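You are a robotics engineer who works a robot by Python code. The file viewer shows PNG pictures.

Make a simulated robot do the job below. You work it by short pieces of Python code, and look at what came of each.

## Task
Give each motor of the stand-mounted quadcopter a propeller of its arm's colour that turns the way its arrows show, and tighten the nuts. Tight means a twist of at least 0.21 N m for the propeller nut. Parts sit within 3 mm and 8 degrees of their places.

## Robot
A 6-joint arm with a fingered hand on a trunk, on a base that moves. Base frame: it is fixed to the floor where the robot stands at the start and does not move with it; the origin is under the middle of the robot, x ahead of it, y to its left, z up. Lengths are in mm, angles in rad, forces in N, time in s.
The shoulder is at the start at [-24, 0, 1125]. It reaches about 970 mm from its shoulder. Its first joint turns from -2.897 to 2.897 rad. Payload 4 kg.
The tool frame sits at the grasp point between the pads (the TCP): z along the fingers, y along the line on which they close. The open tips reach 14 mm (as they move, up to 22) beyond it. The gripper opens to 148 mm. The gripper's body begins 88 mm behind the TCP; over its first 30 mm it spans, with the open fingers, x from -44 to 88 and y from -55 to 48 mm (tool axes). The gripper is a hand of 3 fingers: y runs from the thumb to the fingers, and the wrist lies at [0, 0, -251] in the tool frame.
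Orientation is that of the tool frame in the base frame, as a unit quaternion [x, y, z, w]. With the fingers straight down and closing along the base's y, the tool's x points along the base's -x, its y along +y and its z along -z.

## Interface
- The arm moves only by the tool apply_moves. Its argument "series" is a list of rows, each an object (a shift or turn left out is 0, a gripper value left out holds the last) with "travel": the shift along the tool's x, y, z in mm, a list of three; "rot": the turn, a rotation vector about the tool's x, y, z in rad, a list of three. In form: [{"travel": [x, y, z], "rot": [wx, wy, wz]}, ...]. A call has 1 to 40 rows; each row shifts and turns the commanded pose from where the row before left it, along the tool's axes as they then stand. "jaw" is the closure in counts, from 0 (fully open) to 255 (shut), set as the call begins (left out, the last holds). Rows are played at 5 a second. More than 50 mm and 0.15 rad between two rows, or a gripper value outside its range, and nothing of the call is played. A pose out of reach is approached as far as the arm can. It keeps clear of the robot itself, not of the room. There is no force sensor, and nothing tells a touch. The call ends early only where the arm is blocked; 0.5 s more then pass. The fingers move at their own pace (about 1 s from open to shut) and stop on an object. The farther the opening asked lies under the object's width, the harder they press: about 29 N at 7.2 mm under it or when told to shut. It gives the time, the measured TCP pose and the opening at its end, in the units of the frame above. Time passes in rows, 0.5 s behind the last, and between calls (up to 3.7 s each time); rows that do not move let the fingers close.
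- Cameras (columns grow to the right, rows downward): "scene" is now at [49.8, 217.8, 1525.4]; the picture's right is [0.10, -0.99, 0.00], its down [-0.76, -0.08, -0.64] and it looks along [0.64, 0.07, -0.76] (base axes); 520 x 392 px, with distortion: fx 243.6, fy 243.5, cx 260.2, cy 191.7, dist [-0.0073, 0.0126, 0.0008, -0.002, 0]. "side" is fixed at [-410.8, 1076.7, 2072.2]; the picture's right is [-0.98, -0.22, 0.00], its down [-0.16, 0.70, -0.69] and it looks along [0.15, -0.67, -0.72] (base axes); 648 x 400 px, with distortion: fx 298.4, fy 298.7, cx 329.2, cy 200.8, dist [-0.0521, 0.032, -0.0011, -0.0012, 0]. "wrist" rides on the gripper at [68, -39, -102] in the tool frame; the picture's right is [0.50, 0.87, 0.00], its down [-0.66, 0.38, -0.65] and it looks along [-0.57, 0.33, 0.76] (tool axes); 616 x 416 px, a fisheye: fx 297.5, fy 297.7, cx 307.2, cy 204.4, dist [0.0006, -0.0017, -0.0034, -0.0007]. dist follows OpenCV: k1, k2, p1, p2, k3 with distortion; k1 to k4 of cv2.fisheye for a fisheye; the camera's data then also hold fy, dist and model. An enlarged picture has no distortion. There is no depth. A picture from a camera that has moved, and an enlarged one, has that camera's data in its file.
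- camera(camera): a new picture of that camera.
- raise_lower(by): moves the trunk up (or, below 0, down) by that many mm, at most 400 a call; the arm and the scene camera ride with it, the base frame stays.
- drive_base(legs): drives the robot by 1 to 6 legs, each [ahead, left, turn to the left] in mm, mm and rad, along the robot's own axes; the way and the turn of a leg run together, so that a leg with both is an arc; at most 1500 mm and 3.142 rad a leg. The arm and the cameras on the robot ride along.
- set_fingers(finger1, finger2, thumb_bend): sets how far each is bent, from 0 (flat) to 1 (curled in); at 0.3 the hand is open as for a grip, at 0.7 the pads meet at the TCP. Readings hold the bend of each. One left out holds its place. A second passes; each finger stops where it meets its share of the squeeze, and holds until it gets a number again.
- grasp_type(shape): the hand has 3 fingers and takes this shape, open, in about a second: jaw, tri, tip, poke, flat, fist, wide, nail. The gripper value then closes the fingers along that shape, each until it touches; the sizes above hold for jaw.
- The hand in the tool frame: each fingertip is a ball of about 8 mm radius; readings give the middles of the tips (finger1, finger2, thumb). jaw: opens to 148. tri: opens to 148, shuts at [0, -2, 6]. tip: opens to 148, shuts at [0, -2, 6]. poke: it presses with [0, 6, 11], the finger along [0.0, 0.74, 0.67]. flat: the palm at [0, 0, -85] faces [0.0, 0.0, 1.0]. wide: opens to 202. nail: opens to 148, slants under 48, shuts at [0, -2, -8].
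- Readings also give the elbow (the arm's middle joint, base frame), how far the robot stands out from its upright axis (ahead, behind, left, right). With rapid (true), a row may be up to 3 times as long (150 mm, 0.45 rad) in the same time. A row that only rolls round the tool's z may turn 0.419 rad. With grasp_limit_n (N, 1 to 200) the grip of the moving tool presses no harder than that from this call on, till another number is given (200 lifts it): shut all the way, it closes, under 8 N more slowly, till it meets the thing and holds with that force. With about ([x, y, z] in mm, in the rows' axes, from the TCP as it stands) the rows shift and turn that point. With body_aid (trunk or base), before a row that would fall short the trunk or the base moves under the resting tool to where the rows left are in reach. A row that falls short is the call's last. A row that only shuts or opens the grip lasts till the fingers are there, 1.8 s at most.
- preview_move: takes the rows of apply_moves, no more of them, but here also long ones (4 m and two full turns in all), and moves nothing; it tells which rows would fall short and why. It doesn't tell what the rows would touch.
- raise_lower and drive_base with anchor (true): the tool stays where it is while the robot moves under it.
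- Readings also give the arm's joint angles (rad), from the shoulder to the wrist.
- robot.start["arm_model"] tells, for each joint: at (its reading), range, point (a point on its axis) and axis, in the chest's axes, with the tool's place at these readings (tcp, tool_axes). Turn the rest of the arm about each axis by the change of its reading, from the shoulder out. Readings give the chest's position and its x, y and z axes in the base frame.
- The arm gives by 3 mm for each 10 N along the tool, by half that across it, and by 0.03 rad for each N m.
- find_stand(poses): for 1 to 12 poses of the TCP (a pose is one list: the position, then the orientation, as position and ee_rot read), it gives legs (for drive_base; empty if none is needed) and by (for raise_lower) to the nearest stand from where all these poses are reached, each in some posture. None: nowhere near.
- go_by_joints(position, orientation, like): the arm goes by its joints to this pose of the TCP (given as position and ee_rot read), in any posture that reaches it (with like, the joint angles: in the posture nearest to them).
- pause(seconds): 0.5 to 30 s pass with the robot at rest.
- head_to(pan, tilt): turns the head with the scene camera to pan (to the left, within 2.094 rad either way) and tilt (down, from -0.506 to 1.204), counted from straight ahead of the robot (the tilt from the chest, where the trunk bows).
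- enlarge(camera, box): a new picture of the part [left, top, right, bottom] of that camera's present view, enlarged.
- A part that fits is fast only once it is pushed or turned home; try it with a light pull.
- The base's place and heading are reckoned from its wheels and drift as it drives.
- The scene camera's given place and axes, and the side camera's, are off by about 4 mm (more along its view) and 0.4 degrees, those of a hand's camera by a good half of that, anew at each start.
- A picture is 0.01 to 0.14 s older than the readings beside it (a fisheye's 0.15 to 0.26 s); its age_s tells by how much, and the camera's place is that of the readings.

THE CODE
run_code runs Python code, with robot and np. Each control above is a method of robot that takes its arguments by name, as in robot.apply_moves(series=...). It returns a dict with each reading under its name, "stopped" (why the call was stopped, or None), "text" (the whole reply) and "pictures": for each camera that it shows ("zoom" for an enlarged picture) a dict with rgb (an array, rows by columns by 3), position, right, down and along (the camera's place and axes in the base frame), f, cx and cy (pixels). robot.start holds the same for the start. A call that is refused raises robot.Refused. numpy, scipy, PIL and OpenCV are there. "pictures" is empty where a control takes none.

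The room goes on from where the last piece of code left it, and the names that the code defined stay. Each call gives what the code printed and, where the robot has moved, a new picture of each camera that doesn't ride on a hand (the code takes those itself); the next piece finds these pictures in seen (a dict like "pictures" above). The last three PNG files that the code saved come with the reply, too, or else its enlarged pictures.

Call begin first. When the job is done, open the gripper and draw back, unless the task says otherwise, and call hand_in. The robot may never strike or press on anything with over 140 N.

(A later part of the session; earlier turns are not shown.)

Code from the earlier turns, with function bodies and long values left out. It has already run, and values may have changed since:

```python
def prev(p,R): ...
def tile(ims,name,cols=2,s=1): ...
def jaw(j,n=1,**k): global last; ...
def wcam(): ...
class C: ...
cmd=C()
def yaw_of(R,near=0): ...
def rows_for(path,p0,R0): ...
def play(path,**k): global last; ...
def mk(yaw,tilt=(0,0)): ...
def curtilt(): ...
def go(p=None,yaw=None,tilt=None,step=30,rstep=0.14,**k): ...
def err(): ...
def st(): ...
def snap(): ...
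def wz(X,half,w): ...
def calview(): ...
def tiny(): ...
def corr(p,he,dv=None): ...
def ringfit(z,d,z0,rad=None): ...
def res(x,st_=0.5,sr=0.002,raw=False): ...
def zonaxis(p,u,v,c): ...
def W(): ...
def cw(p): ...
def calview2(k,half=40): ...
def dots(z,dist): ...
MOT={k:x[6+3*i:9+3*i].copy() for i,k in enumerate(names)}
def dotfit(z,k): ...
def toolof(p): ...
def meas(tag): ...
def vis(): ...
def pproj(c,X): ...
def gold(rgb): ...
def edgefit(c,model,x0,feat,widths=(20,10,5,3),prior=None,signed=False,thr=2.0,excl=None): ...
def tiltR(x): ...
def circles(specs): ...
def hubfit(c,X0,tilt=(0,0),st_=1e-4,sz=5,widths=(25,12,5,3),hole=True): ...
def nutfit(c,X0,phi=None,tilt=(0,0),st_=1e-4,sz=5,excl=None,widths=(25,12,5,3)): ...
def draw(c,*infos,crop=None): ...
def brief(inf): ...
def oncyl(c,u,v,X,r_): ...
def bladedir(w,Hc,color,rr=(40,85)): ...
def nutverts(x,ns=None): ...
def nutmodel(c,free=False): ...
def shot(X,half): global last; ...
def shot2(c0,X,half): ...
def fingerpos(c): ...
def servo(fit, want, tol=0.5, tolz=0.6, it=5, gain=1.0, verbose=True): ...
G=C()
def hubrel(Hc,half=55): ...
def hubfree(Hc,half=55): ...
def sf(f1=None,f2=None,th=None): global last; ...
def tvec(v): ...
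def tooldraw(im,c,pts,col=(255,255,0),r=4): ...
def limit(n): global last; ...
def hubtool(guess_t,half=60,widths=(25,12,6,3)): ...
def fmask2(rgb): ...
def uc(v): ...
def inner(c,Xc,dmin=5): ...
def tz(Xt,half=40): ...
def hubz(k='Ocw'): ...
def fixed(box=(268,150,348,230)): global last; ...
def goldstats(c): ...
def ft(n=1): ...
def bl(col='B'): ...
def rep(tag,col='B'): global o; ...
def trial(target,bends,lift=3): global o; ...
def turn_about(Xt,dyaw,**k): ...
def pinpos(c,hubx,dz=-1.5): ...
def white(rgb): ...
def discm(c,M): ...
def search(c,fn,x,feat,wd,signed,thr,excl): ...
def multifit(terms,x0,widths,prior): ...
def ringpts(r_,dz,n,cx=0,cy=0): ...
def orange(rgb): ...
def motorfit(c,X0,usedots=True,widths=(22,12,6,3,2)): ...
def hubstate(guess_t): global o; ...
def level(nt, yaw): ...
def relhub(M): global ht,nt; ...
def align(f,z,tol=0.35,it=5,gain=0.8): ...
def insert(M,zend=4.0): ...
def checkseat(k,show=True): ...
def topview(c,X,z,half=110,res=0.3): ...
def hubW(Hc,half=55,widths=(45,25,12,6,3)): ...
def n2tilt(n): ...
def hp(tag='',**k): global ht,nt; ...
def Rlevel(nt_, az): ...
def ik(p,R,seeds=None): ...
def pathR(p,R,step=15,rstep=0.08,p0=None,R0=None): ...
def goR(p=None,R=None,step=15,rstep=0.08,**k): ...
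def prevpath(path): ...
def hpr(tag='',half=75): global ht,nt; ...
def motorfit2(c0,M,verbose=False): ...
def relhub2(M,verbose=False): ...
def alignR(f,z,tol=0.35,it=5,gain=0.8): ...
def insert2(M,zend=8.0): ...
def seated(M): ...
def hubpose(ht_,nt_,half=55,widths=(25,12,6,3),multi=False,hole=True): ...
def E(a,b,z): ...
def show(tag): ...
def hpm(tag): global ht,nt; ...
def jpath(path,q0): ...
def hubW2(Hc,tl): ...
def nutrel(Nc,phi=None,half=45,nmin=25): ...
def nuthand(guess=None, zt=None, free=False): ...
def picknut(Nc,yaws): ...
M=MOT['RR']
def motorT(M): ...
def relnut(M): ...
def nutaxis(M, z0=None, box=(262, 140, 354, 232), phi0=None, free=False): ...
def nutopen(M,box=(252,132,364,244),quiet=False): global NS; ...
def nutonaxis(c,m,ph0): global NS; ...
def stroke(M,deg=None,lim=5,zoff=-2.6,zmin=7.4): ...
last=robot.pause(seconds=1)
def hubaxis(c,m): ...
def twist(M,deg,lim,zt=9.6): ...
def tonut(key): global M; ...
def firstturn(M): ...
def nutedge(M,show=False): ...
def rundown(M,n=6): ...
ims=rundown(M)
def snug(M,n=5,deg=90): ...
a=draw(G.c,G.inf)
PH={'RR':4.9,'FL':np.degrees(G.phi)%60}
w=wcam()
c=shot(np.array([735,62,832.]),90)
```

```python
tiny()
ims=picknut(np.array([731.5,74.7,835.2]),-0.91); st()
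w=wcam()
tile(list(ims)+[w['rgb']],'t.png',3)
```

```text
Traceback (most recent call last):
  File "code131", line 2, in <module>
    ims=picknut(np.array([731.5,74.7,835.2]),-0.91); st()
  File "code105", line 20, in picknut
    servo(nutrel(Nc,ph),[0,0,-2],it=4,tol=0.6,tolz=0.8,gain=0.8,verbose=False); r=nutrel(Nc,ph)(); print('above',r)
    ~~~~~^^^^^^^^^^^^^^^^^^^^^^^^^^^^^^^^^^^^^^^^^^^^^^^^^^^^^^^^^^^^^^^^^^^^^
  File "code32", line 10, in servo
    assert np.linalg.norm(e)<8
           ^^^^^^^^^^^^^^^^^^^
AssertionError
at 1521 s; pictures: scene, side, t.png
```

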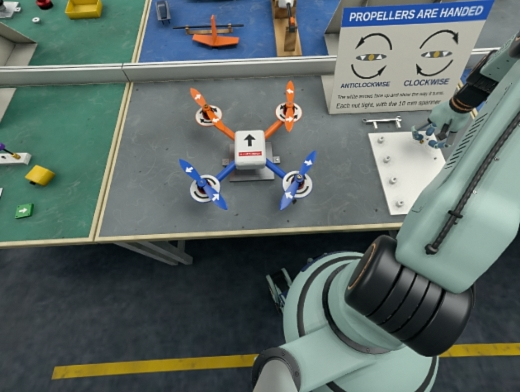

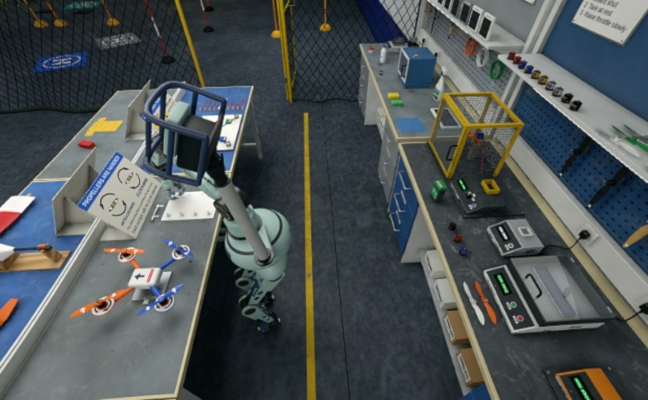

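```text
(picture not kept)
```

```python
tiny()
st(); print(cmd.p); print(last['text'][:900])
Nc=np.array([731.5,74.7,835.2]); r=nutrel(Nc)(); print(r,G.x,G.inf['n'])
tile([draw(G.c,G.inf),wcam()['rgb']],'t.png')
```

```text
p [734.1  72.3 845.4] yaw -0.868 err [ 2.17 -3.14  7.2 ] mrad [-2.5 -5.4 -5.7] open 24.8 q6 -1.215 chest z 1128.9
[731.93  75.44 838.2 ]
time_s: 1521.0
position: [734.1, 72.3, 845.4]
ee_rot: [0.423, 0.906, 0.0, 0.003]
opening: 24.8
shape: nail
bend: [0.68, 0.68, 0.57]
fingertips: [[17.9, 10.9, -7.6], [-17.6, 10.4, -8.6], [-0.3, -20.9, -7.6]]
joint angles: [0.969, 0.817, 0.0, 1.532, 0.168, 0.717, -1.215]
elbow: [505.9, 192.5, 1330.4]
trunk travel left (down, up): [-275.0, 42.0]
robot x, y, heading: [229.1, 306.2, 0.575]
stands out: [354.0, 278.0, 347.0, 536.0]
chest position: [181.7, 276.4, 1128.9]
chest axes: [[0.8324, 0.5381, -0.1322], [-0.5429, 0.8398, 0.0], [0.1111, 0.0718, 0.9912]]
head pan, tilt: [-0.353, 1.15]
[-2.25  3.97 -9.96] [731.99  75.84 835.1    0.    -0.     0.18] 63
at 1521 s; pictures: scene, side, t.png
```

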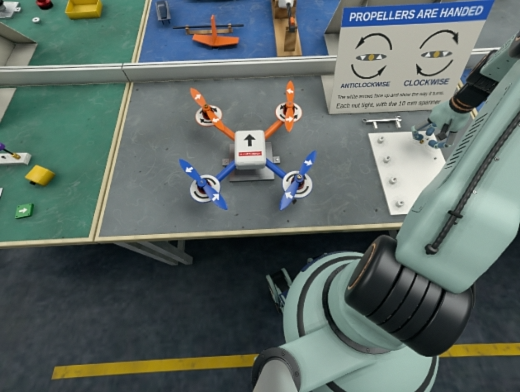

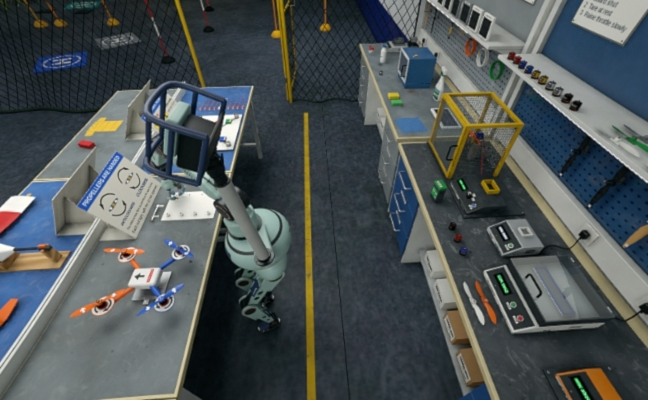

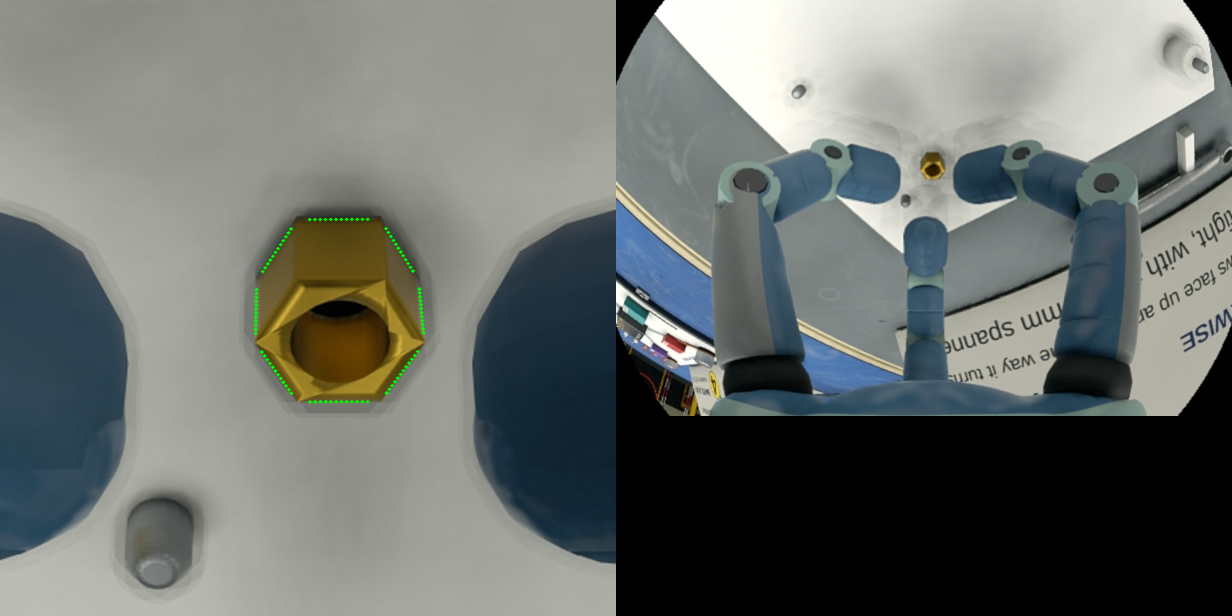

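```python
tiny()
def sync():
    p,R=toolof(wcam()); print('sync',p-cmd.p); cmd.p=np.array(p,float)
sync()
ims=picknut(np.array([732,75.8,835.2]),-0.91); st()
w=wcam()
tile(list(ims)+[w['rgb']],'t.png',3)
```

```text
sync [ 2.32 -3.58  6.86]
above [ 0.05  0.03 -2.28]
near board [0.02 0.06 8.14]
open 8.6
closed [  1.57  -0.79 -10.12] [-0.15 -0.58] -0.3907830923045179 13
lifted [  1.63  -0.79 -10.12] [-0.24 -0.52] -0.5551759306400027 13 8.5
up [  1.6   -0.85 -10.12] [-0.22 -0.57] 0.0733528252894311 13 8.5 (array([  1.33,  -0.7 , -10.12]), array([1.58, 3.76]), np.float64(0.38662893938232873))
p [732.7  76.2 844.9] yaw -0.867 err [ 0.3   1.39 -0.22] mrad [ -3.2 -11.7  -6.3] open 8.5 q6 -1.213 chest z 1128.9
at 1534 s; pictures: scene, side, t.png
```

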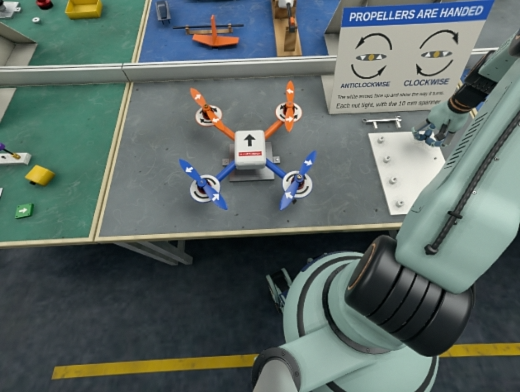

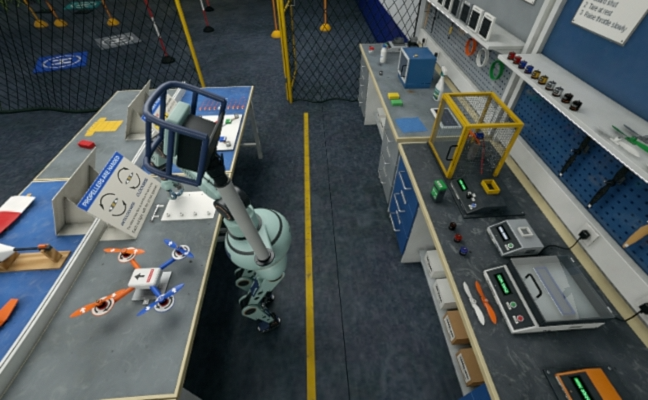

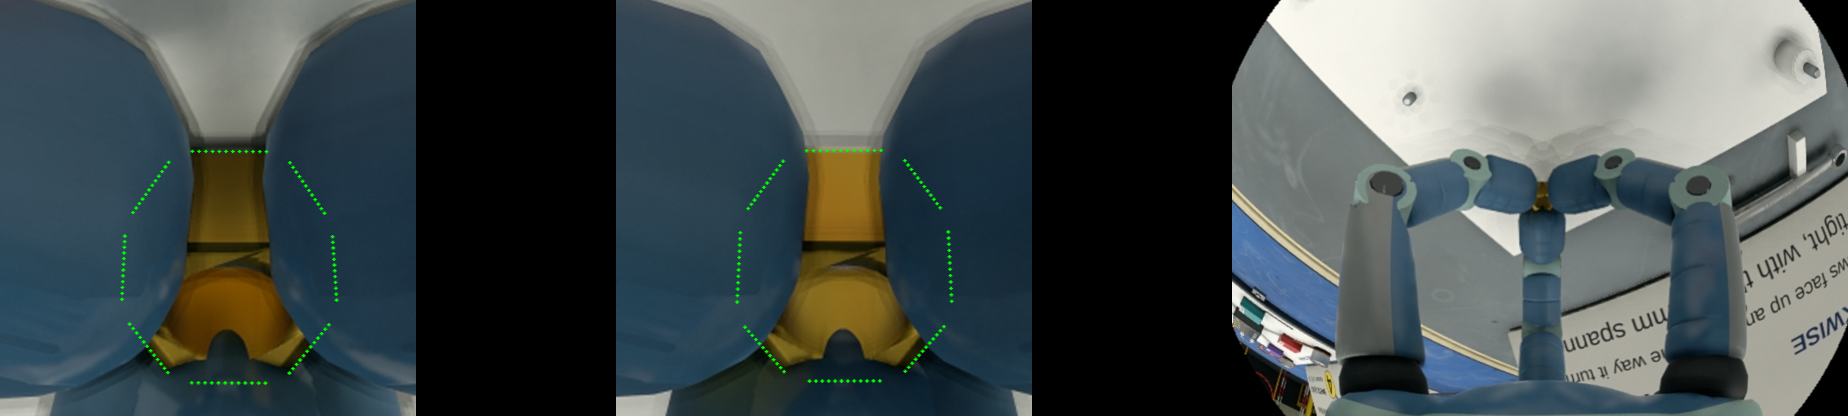

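```python
tiny()
nt0=G.nt.copy()
def syncR():
    p,R=toolof(wcam()); y=cmd.yaw; print('sync',p-cmd.p,(R*cmd.R.inv()).as_rotvec()*1000); cmd.p=np.array(p,float); cmd.R=R; cmd.yaw=yaw_of(R,y); go(None,y,tilt=[0,0])
def tonut(key,nt):
    global M
    M=np.array(MOT[key],float); az=np.arctan2(M[1]-293,M[0]-206); y=az-1.565+2.7
    go([cmd.p[0],cmd.p[1],900],step=20); go([min(cmd.p[0],690),cmd.p[1],1000],step=20)
    mid=np.array([600,330,1010.]); go(mid,(cmd.yaw+y)/2,step=25)
    go(M+[0,0,75],y,step=25); robot.pause(seconds=0.5); syncR(); st()
    go(M+[0,0,24],step=12); st()
    G.nt=np.array(nt,float)
    c=fixed(); c2=shot2(c,M-[0,0,14],112); m,inf=motorfit(c2,M,usedots=False); print(c['tool'][0]-m,inf['n']); return c,c2
c,c2=tonut('FR',nt0)
tile([c['rgb'],c2['rgb']],'t.png')
```

```text
sync [-2.    1.63 -0.94] [-3.07 -7.01 -4.5 ]
p [ 690.9  523.1 1005.1] yaw 1.577 err [ 2.22 -0.65  0.5 ] mrad [4.2 1.4 2.7] open 7.6 q6 -2.728 chest z 1128.9
p [690.2 522.9 955.5] yaw 1.577 err [-0.48  0.78  0.95] mrad [2.8 2.8 2.7] open 7.6 q6 -2.735 chest z 1128.9
[-0.55  0.51 22.84] [74]
at 1545 s; pictures: scene, side, t.png
```

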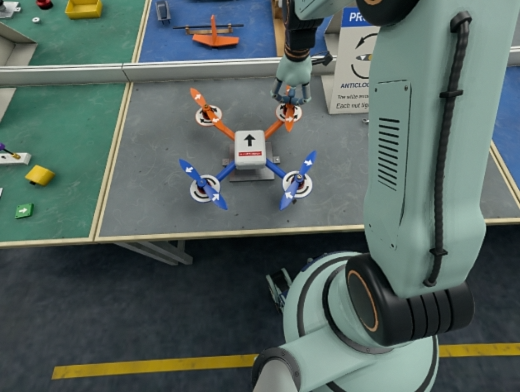

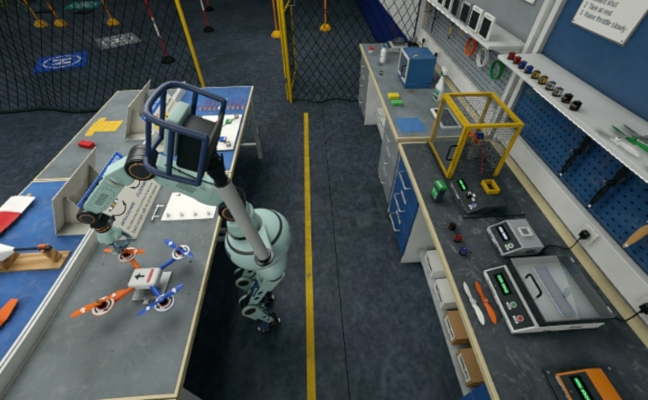

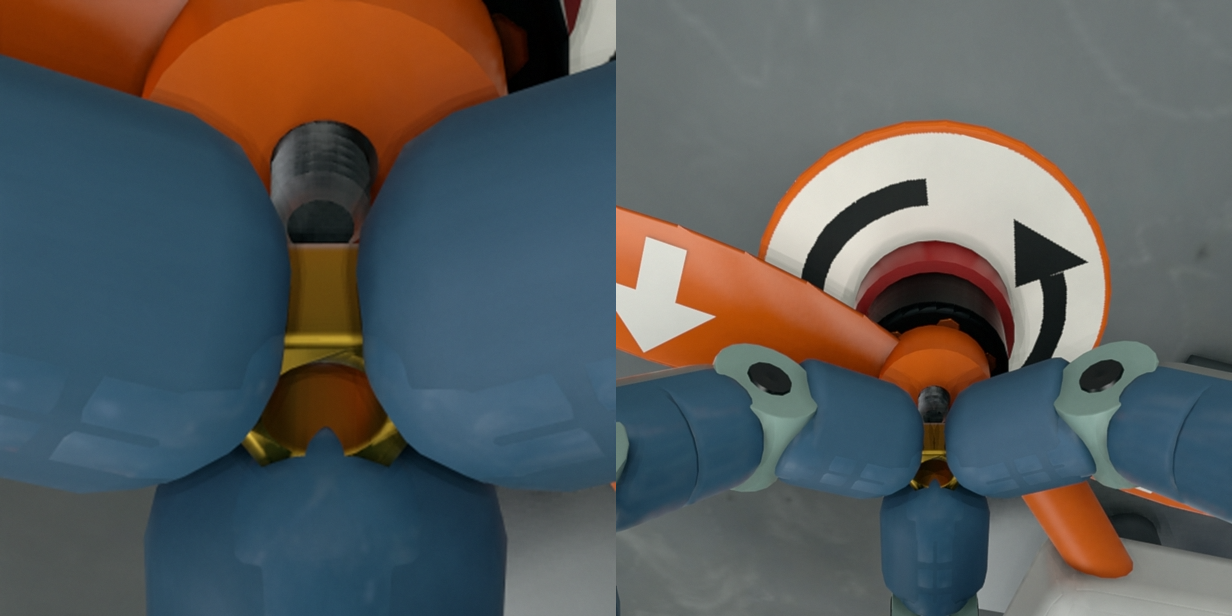

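```python
tiny()
def relT(M):
    c=fixed(); c2=shot2(c,M-[0,0,14],112); m,inf=motorfit(c2,M,usedots=False); p,R=c['tool']; assert inf['n'][0]>25
    r=p+R.apply(G.nt+[0,0,8])-m; G.c=c; print('  nut-motor',r,'tcp',p-m); return r
def setdown(M):
    r=align(lambda:relT(M),17.0,tol=0.45,it=5); ims=[G.c['rgb'][100:516,100:516]]
    r=nutedge(M)
    for i in range(5):
        z0=G.nz; go(cmd.p+[0,0,-1.3]); r=nutedge(M); ims.append(G.c['rgb'][100:516,100:516])
        if r[2]<13.2: break
    return ims
G.nt=np.array([0.8,-1.05,-8.7])
ims=setdown(M)
tile(ims,'t.png',3)
```

```text
nut-motor [ 0.44 -0.28 23.66] tcp [-0.62  0.51 22.97]
  nut-motor [ 0.56 -0.31 17.18] tcp [-0.5   0.48 16.49]
  nut-motor [-0.62  0.55 17.01] tcp [-1.68  1.34 16.31]
  nut-motor [ 0.62 -0.29 17.14] tcp [-0.43  0.5  16.45]
  nut-motor [-0.15  0.14 17.06] tcp [-1.21  0.93 16.37]
  tcp-motor [-1.21  0.92 16.32] grey 11.20..17.80 open 8.3 q6 -2.733 cmdz 947.9
  tcp-motor [-1.16  0.84 15.45] grey 11.20..16.75 open 8.3 q6 -2.733 cmdz 946.6
  tcp-motor [-0.9   0.75 14.4 ] grey 11.15..15.00 open 7.6 q6 -2.735 cmdz 945.3
  tcp-motor [-0.6   0.56 13.57] grey 11.10..13.80 open 7.6 q6 -2.735 cmdz 944.0
  tcp-motor [-0.7   1.02 12.65] grey 11.25..13.90 open 7.6 q6 -2.733 cmdz 942.7
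at 1554 s; pictures: scene, side, t.png
```

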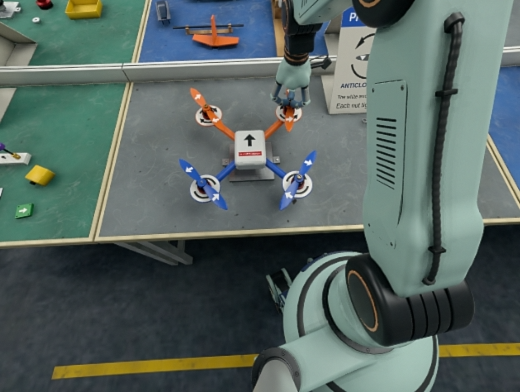

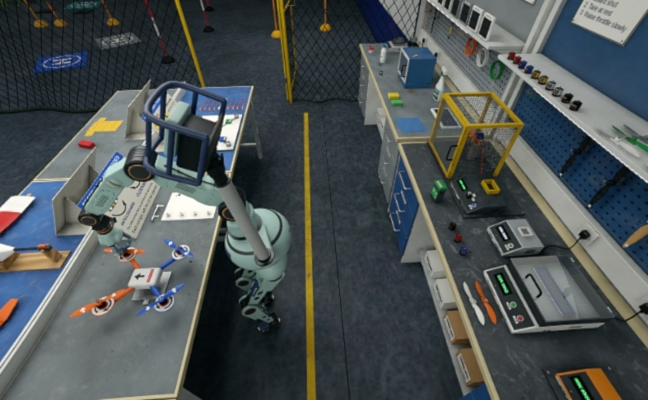

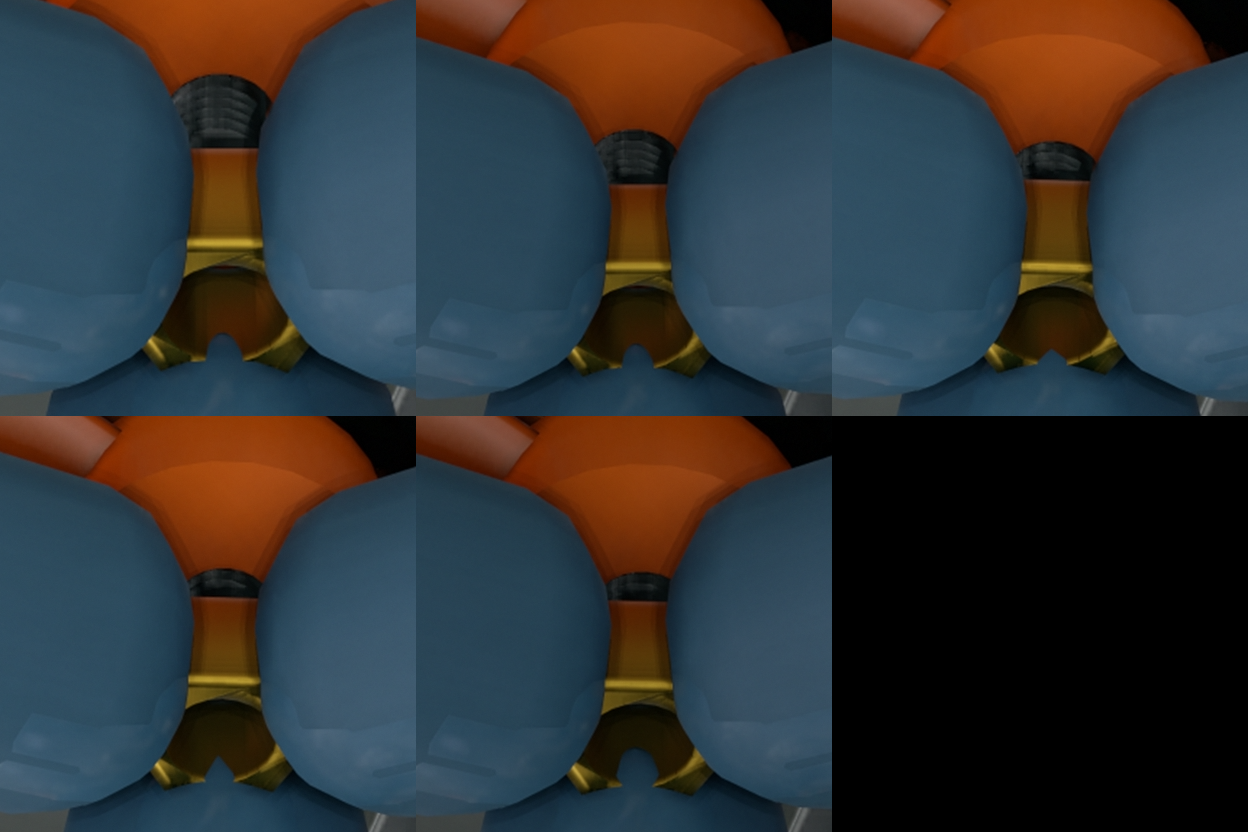

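```python
tiny()
ims=firstturn(M)
z0=G.nz
for dz in (2.0,1.5):
    go(cmd.p+[0,0,dz]); nutedge(M); ims.append(G.c['rgb'][100:516,100:516])
print('rise',G.nz-z0)
tile(ims,'t.png',4,0.75)
```

```text
tcp-motor [-0.63  0.73 12.27] grey 11.20..13.90 open 7.7 q6 -2.735 cmdz 941.9
  tcp-motor [ 0.1   0.79 11.52] grey 11.05..13.85 open 8.8 q6 -1.688 cmdz 941.7
  tcp-motor [ 0.89  0.08 10.98] grey 11.15..13.50 open 8.7 q6 -0.632 cmdz 941.5
  tcp-motor [ 0.25 -0.85 10.54] grey 11.20..13.30 open 8.6 q6 0.408 cmdz 941.4
  tcp-motor [-0.18 -0.68 10.89] grey 11.40..13.05 open 8.5 q6 1.452 cmdz 941.2
  tcp-motor [-0.41 -0.79 11.19] grey 11.15..12.80 open 7.6 q6 2.496 cmdz 941.0
  tcp-motor [-0.17 -0.88 11.57] grey 11.25..12.80 open 7.9 q6 2.494 cmdz 943.0
  tcp-motor [-0.41 -0.7  12.42] grey 11.35..12.80 open 7.8 q6 2.494 cmdz 944.5
rise 0.0
at 1572 s; pictures: scene, side, t.png
```

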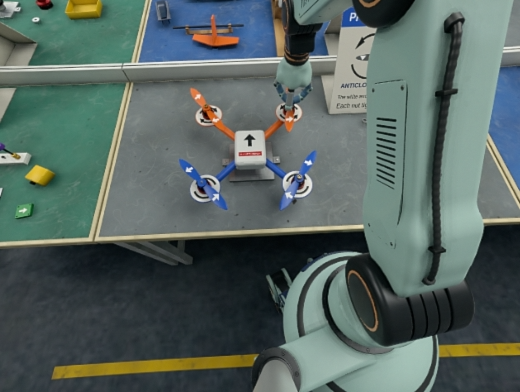

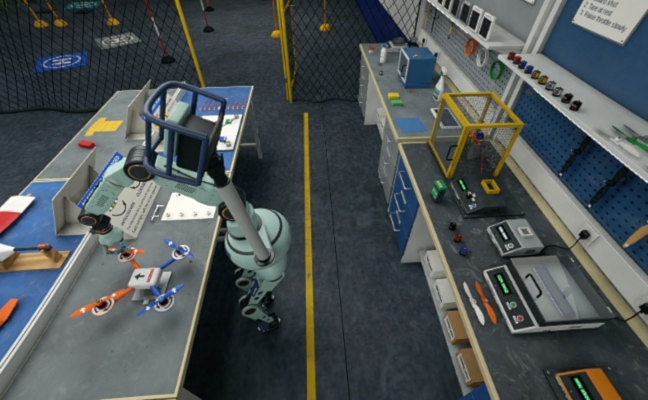

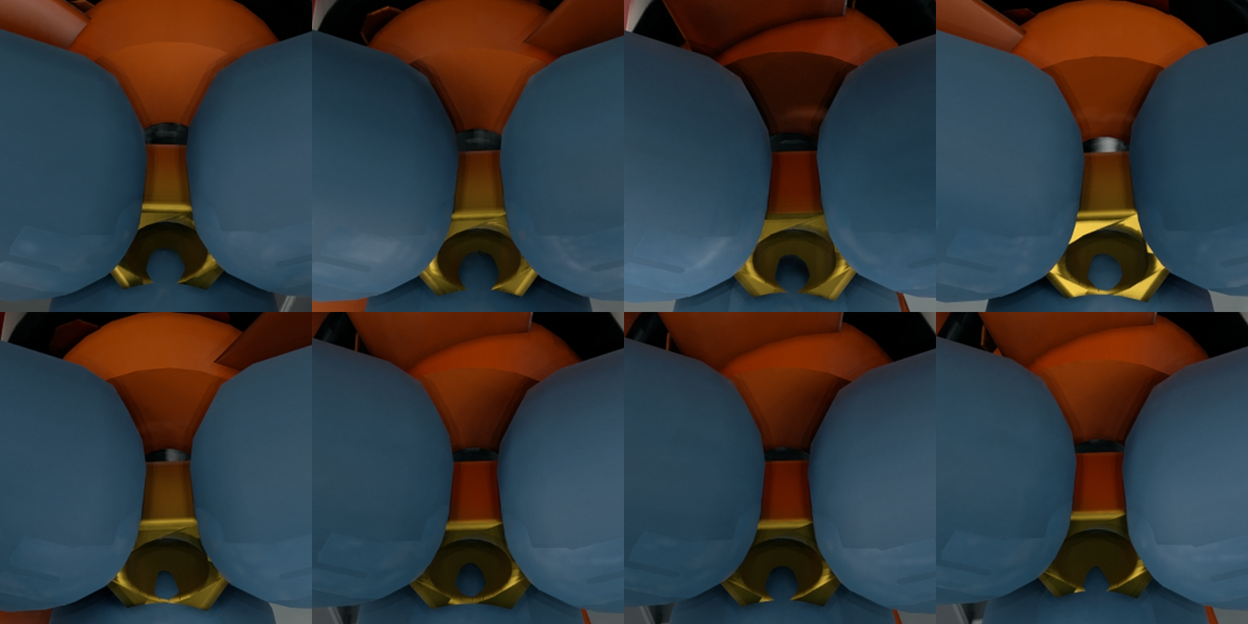

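```python
tiny()
go(cmd.p+[0,0,-2]); jaw(212); go(None,cmd.yaw+5*np.pi/3,rstep=0.14); G.nz=13.3; nutopen(M)
ims=rundown(M,5)
snug(M); ims.append(draw(G.c,G.inf)[130:500,130:500])
tile(ims,'t.png',3)
```

```text
open: tcp-motor [-0.53 -0.42 11.62] nut bottom 13.26 dphi 3.0 phiW 33.3 37 q6 -2.731 cmdz 942.5
  open: tcp-motor [-0.09 -0.26 10.83] nut bottom 12.18 dphi 5.4 phiW 38.7 50 q6 -2.782 cmdz 940.7
     turned 300 drop 1.08 grip 8.1
  open: tcp-motor [ 0.64 -0.13  9.56] nut bottom 11.64 dphi 4.6 phiW 43.3 57 q6 -2.882 cmdz 939.9
     turned 300 drop 0.55 grip 7.0
  open: tcp-motor [0.1  0.17 9.89] nut bottom 10.86 dphi 3.0 phiW 45.9 52 q6 -1.904 cmdz 939.9
     turned 240.0 drop 0.63 grip 7.2
  open: tcp-motor [ 0.3   0.01 10.55] nut bottom 10.33 dphi 3.8 phiW 49.8 52 q6 -1.958 cmdz 940.0
     turned 240.0 drop 0.52 grip 7.2
  open: tcp-motor [0.4  0.12 9.59] nut bottom 9.39 dphi 6.4 phiW 56.2 39 q6 -2.026 cmdz 939.4
     turned 240.0 drop 0.94 grip 7.5
  open: tcp-motor [ 0.23  0.16 10.29] nut bottom 9.01 dphi -25.4 phiW 30.8 55 q6 -2.135 cmdz 939.4
     twist 90 lim 5 grip 6.4 6.4 nut turned (mod 60) 25.4 drop 0.38
  open: tcp-motor [1.12 0.16 9.39] nut bottom 9.55 dphi -25.8 phiW 5.0 65 q6 -1.695 cmdz 939.4
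     twist 90 lim 5 grip 8.5 8.4 nut turned (mod 60) 25.8 drop -0.54
  open: tcp-motor [ 0.4   0.19 10.94] nut bottom 9.21 dphi -11.9 phiW 53.2 68 q6 -1.244 cmdz 940.1
     twist 90 lim 5 grip 7.7 8.1 nut turned (mod 60) 11.9 drop 0.35
at 1711 s; pictures: scene, side, t.png
```

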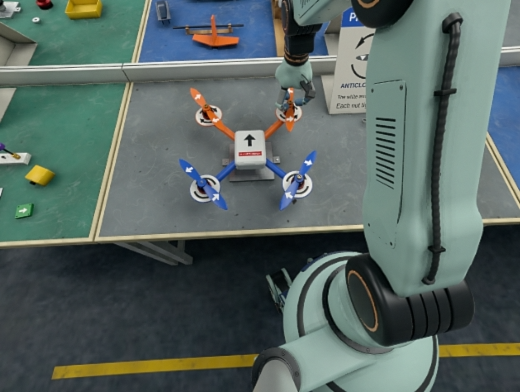

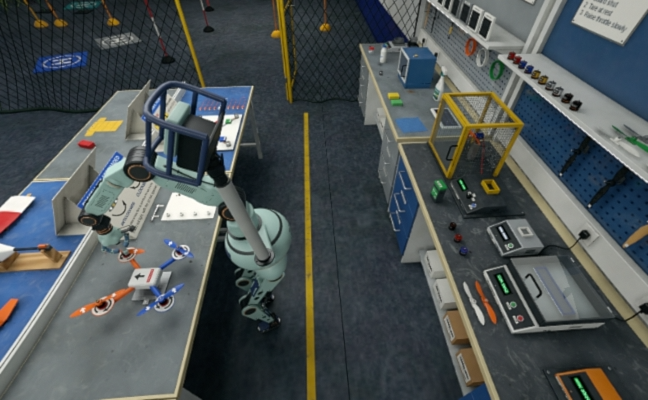

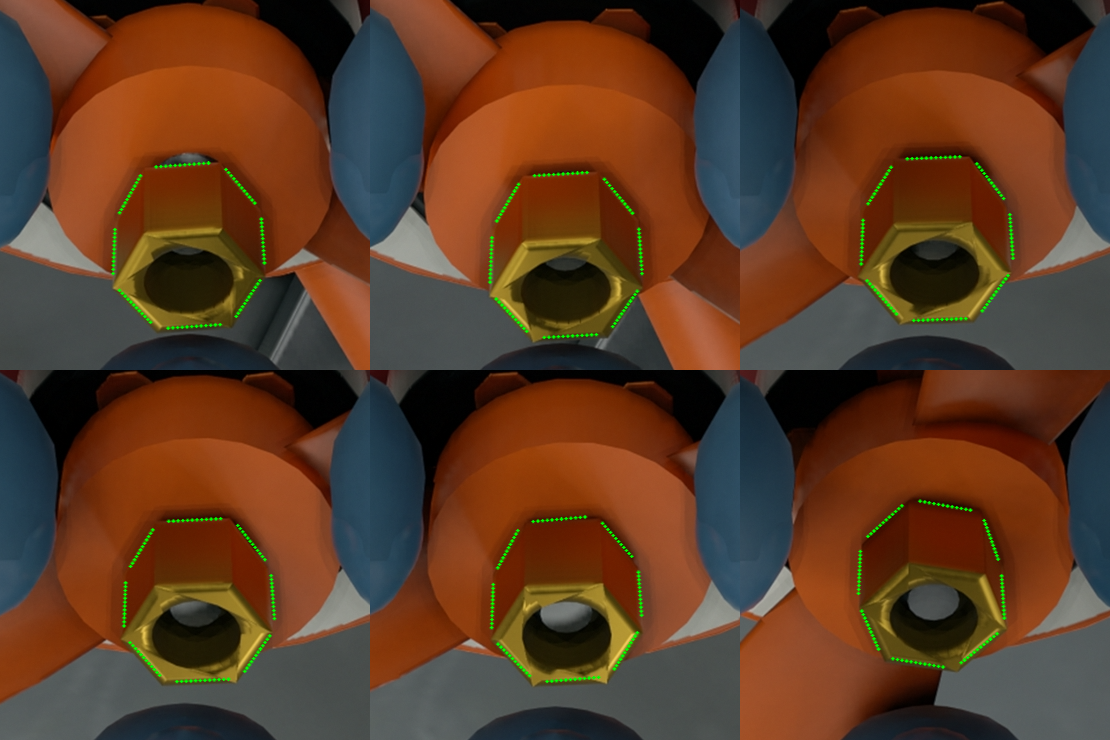

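```python
tiny()
G.nz=9.4; twist(M,40,5,zt=10.0); a=draw(G.c,G.inf)
PH['FR']=np.degrees(G.phi)%60
go(cmd.p+[0,0,65]); go([620,330,1010],0.0,step=40); go([700,55,1000],-0.5,step=40); go([725,50,890]); robot.pause(seconds=0.5); syncR(); st()
c=shot(np.array([735,52,832.]),70)
Nc=np.array([734,49,835.2]); r=nutrel(Nc)(); print(G.x,np.degrees(G.x[5])%60,G.inf['n'])
tile([a,topview(c,np.array([735,52,0]),835.2,35,0.115),draw(G.c,G.inf)],'t.png',3)
```

```text
open: tcp-motor [-0.51  0.59  9.45] nut bottom 9.33 dphi 2.2 phiW 55.4 50 q6 -1.038 cmdz 939.1
     twist 40 lim 5 grip 7.7 7.8 nut turned (mod 60) 57.8 drop 0.07
sync [4.58 0.72 0.15] [-3.64  4.22  8.6 ]
p [731.2  51.2 889.8] yaw -0.500 err [ 1.62  0.48 -0.35] mrad [ 5.8 -1.5  0.8] open 24.1 q6 -1.625 chest z 1128.9
[732.8   48.92 836.3   -0.     0.     0.74] 42.47108774813657 65
at 1726 s; pictures: scene, side, t.png
```

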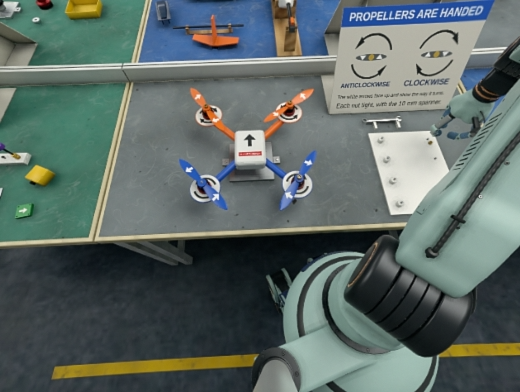

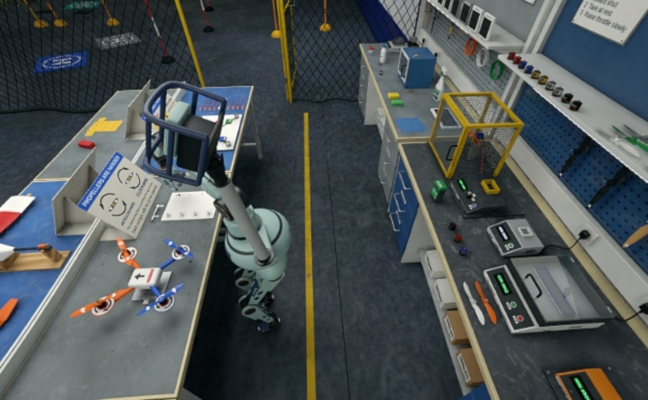

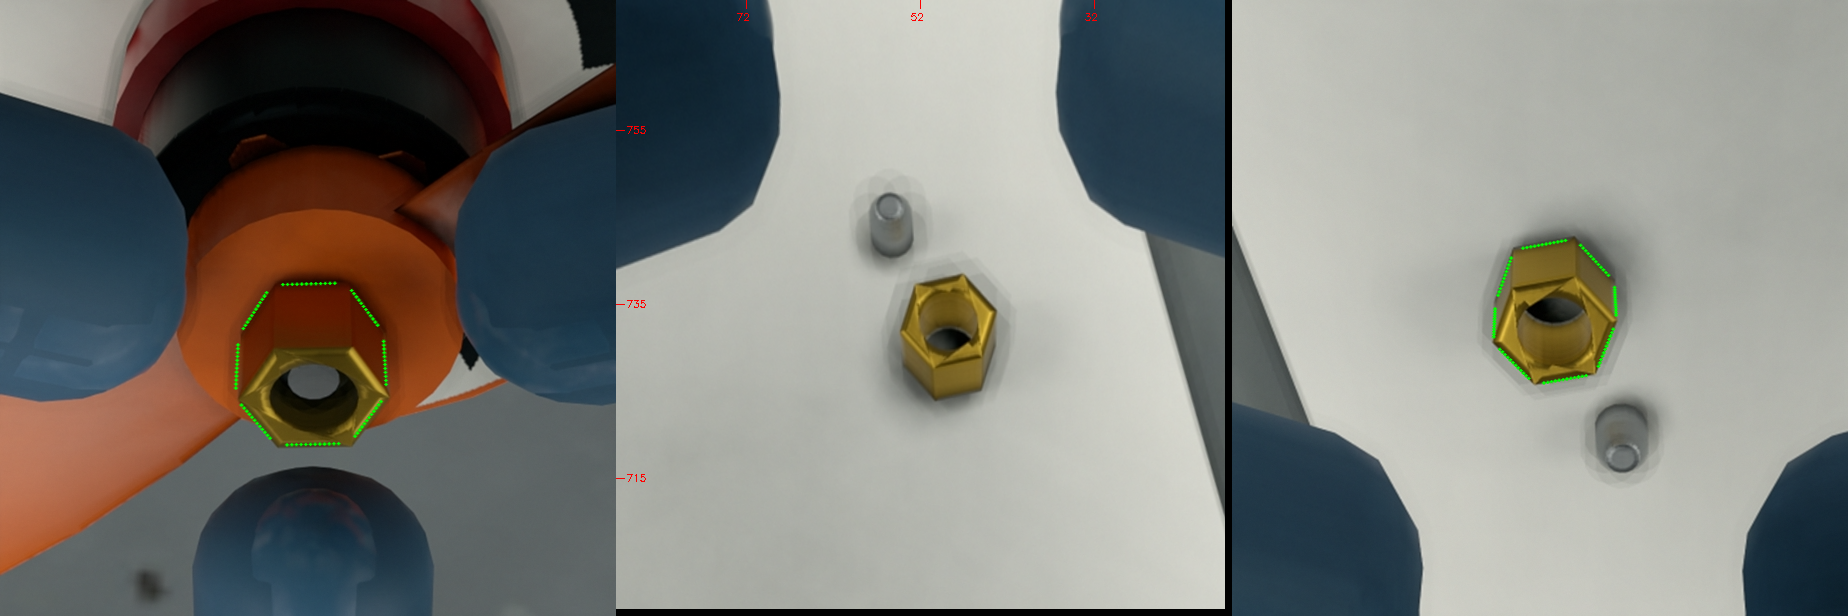

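```python
tiny()
ims=picknut(np.array([733.3,49,835.2]),np.radians(-77.5)); st()
w=wcam()
tile(list(ims)+[w['rgb']],'t.png',3)
```

```text
above [ 0.07  0.18 -2.84]
near board [0.2  0.12 7.15]
open 8.7
closed [  0.61  -0.78 -10.1 ] [ 0.15 -0.34] -1.7215874182600244 11
lifted [  0.66  -0.84 -10.1 ] [ 0.1  -0.33] -1.7898670471719504 11 8.6
up [  0.65  -0.84 -10.1 ] [ 0.11 -0.37] -1.4087962227636441 12 8.6 (array([  0.6 ,  -0.86, -10.1 ]), array([0.32, 0.31]), np.float64(-1.385197648159532))
p [734.8  49.8 844.6] yaw -1.356 err [0.43 0.18 0.48] mrad [ 1.9 -4.1 -3.7] open 8.6 q6 -0.764 chest z 1128.9
at 1740 s; pictures: scene, side, t.png
```

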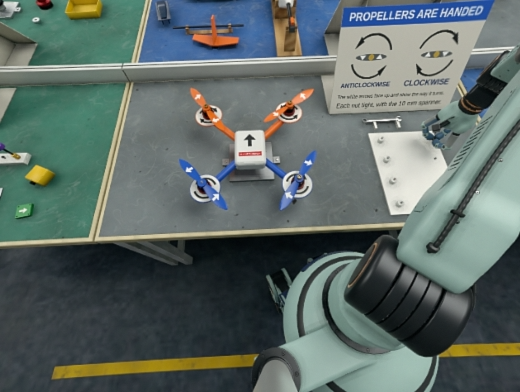

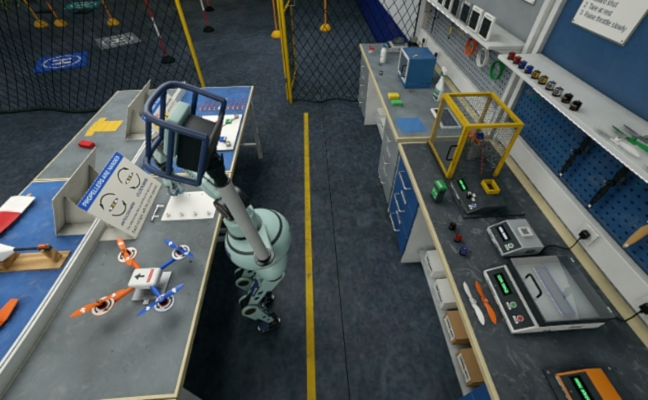

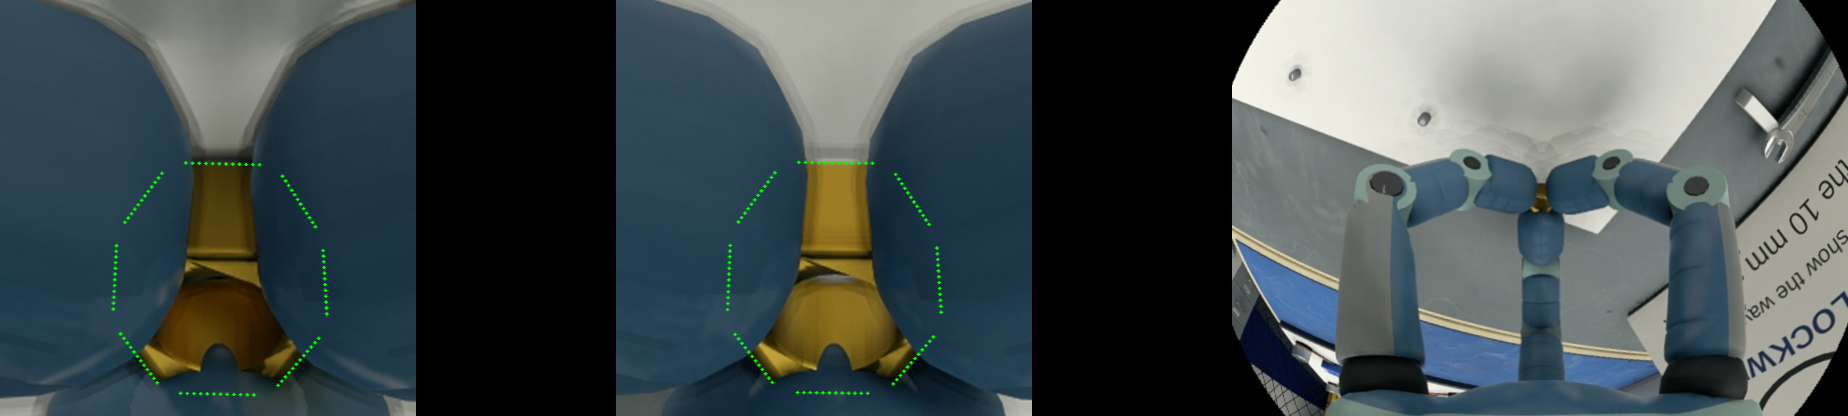

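```python
tiny()
def tonut(key,nt):
    global M
    M=np.array(MOT[key],float); az=np.arctan2(M[1]-293,M[0]-206); y=az-1.565+2.7
    go([cmd.p[0],cmd.p[1],900],step=20); go([min(cmd.p[0],690),cmd.p[1],1000],step=20)
    mid=np.array([620,400,1010.]); go(mid,(cmd.yaw+y)/2,step=25)
    go(M+[0,0,75],y,step=25); robot.pause(seconds=0.5); syncR(); st()
    go(M+[0,0,24],step=12); st()
    G.nt=np.array(nt,float)
    c=fixed(); c2=shot2(c,M-[0,0,14],112); m,inf=motorfit(c2,M,usedots=False); print(c['tool'][0]-m,inf['n']); return c,c2
c,c2=tonut('RL',G.nt.copy())
tile([c['rgb'],c2['rgb']],'t.png')
```

```text
sync [-0.82 -0.29  3.5 ] [ 7.8  -0.87 -2.21]
p [ 383.2  694.7 1008.4] yaw 2.292 err [ 1.47  0.22 -0.72] mrad [ 1.  -2.6 -4.1] open 7.8 q6 -2.609 chest z 1128.9
p [384.  695.5 954.6] yaw 2.292 err [ 1.45  0.73 -0.02] mrad [-1.6 -3.6  0.4] open 8.2 q6 -2.595 chest z 1128.9
[ 0.11  0.27 24.03] [79]
at 1753 s; pictures: scene, side, t.png
```

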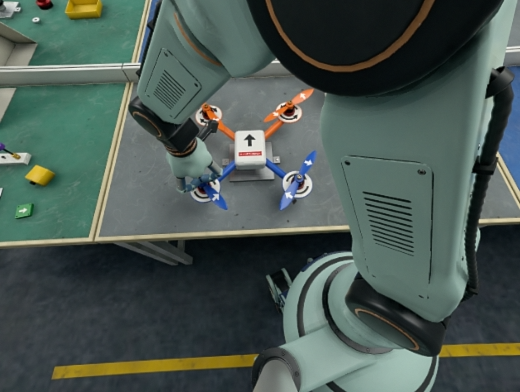

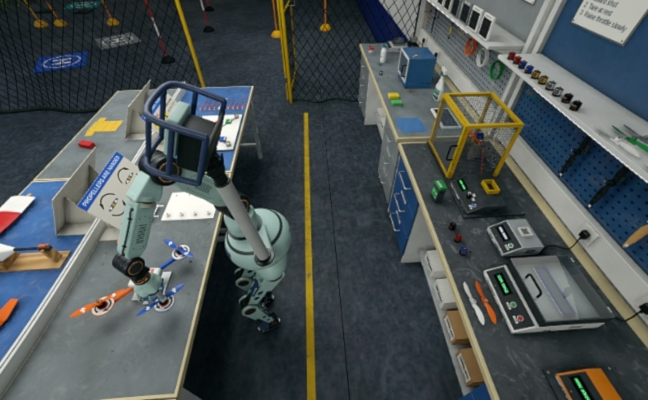

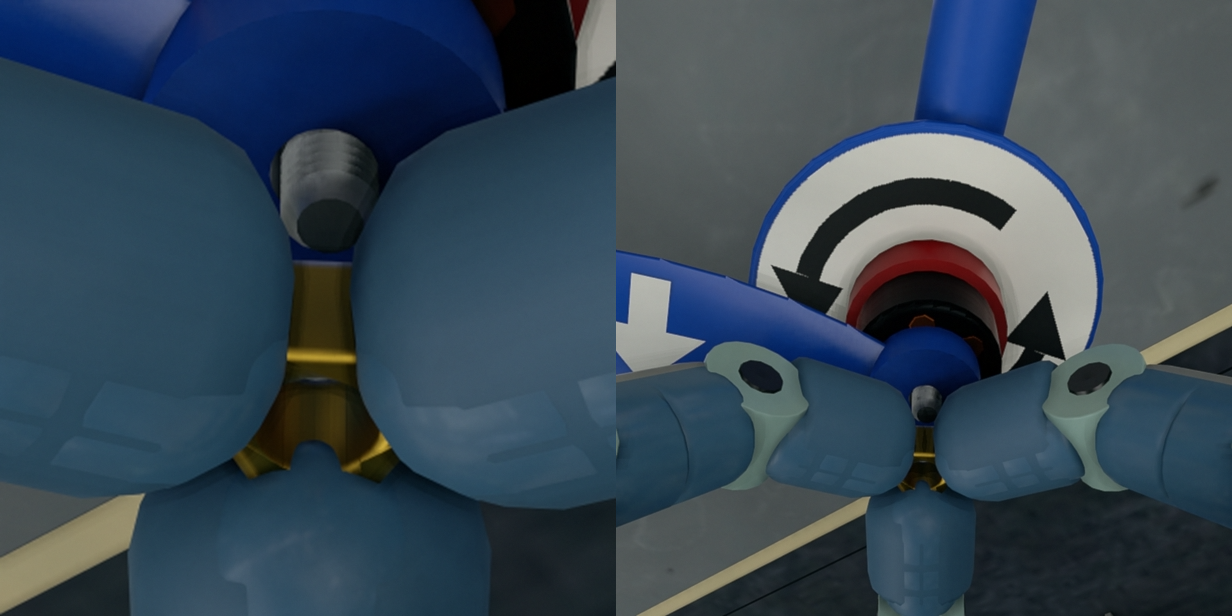

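```python
tiny()
G.nt=np.array([-0.4,-0.8,-8.8])
ims=setdown(M)
tile(ims,'t.png',3)
```

```text
nut-motor [ 0.46  1.11 24.84] tcp [ 0.13  0.29 24.04]
  nut-motor [ 0.74 -0.12 17.19] tcp [ 0.4  -0.94 16.39]
  nut-motor [ 0.72 -0.03 17.2 ] tcp [ 0.38 -0.86 16.4 ]
  nut-motor [ 0.71 -0.04 17.2 ] tcp [ 0.37 -0.87 16.4 ]
  nut-motor [-1.42 -0.5  17.22] tcp [-1.76 -1.33 16.42]
  nut-motor [-0.07 -0.39 16.49] tcp [-0.41 -1.21 15.69]
  tcp-motor [-0.38 -1.16 15.71] grey 11.80..16.85 open 7.9 q6 -2.594 cmdz 946.8
  tcp-motor [-0.15 -0.56 13.91] grey 11.70..15.60 open 7.7 q6 -2.592 cmdz 945.5
  tcp-motor [-0.25 -0.53 13.2 ] grey 11.75..14.95 open 7.9 q6 -2.592 cmdz 944.2
  tcp-motor [-0.26 -0.54 12.84] grey 11.75..14.85 open 8.6 q6 -2.592 cmdz 942.9
at 1761 s; pictures: scene, side, t.png
```

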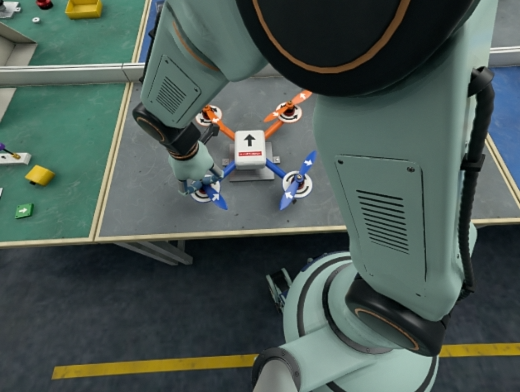

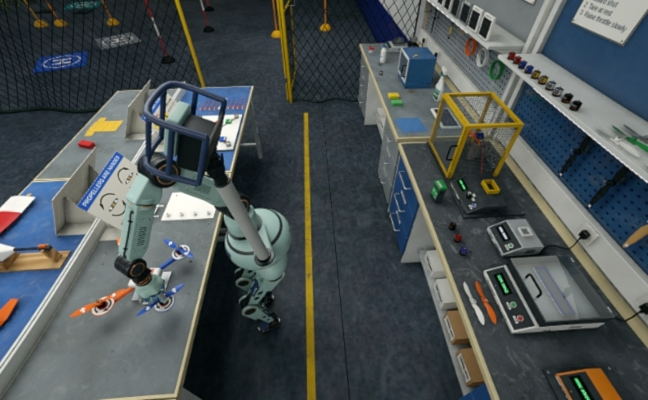

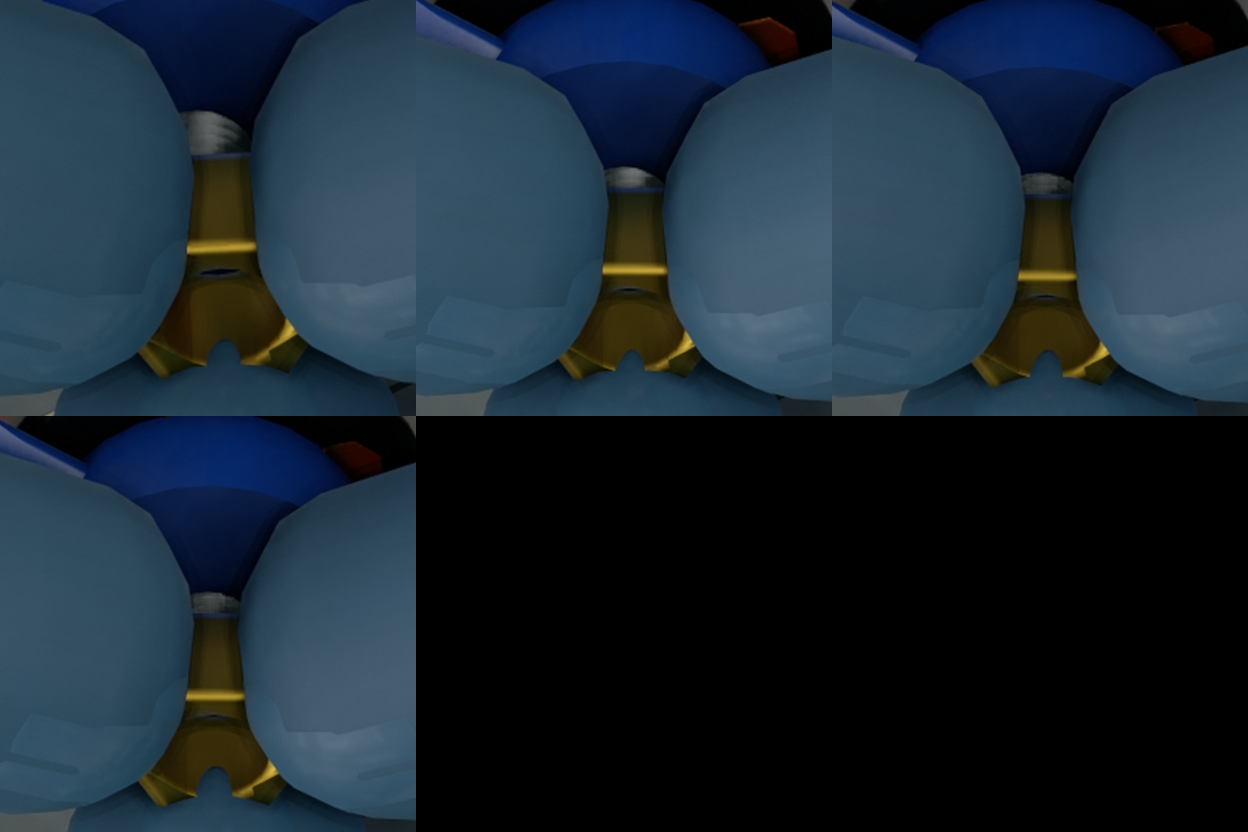

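```python
tiny()
ims=firstturn(M)
z0=G.nz
for dz in (2.0,1.5):
    go(cmd.p+[0,0,dz]); nutedge(M); ims.append(G.c['rgb'][100:516,100:516])
print('rise',G.nz-z0)
tile(ims,'t.png',4,0.75)
```

```text
tcp-motor [-0.26 -0.47 12.56] grey 11.65..15.30 open 9.2 q6 -2.592 cmdz 942.1
  tcp-motor [-0.24 -0.08 11.87] grey 11.90..14.70 open 9.4 q6 -1.546 cmdz 941.9
  tcp-motor [ 0.23  0.03 12.2 ] grey 11.55..19.45 open 8.8 q6 -0.496 cmdz 941.7
  tcp-motor [ 0.4   0.26 11.76] grey 11.10..15.60 open 8.8 q6 0.552 cmdz 941.6
  tcp-motor [ 0.33 -0.35 11.85] grey 10.45..14.00 open 8.0 q6 1.587 cmdz 941.4
  tcp-motor [ 0.32 -0.39 11.77] grey 11.05..18.95 open 8.1 q6 2.641 cmdz 941.2
  tcp-motor [ 0.3  -0.46 12.83] grey 11.05..19.20 open 7.6 q6 2.641 cmdz 943.2
  tcp-motor [ 0.31 -0.14 14.09] grey 11.10..18.45 open 7.3 q6 2.641 cmdz 944.7
rise -0.5000000000000071
at 1779 s; pictures: scene, side, t.png
```

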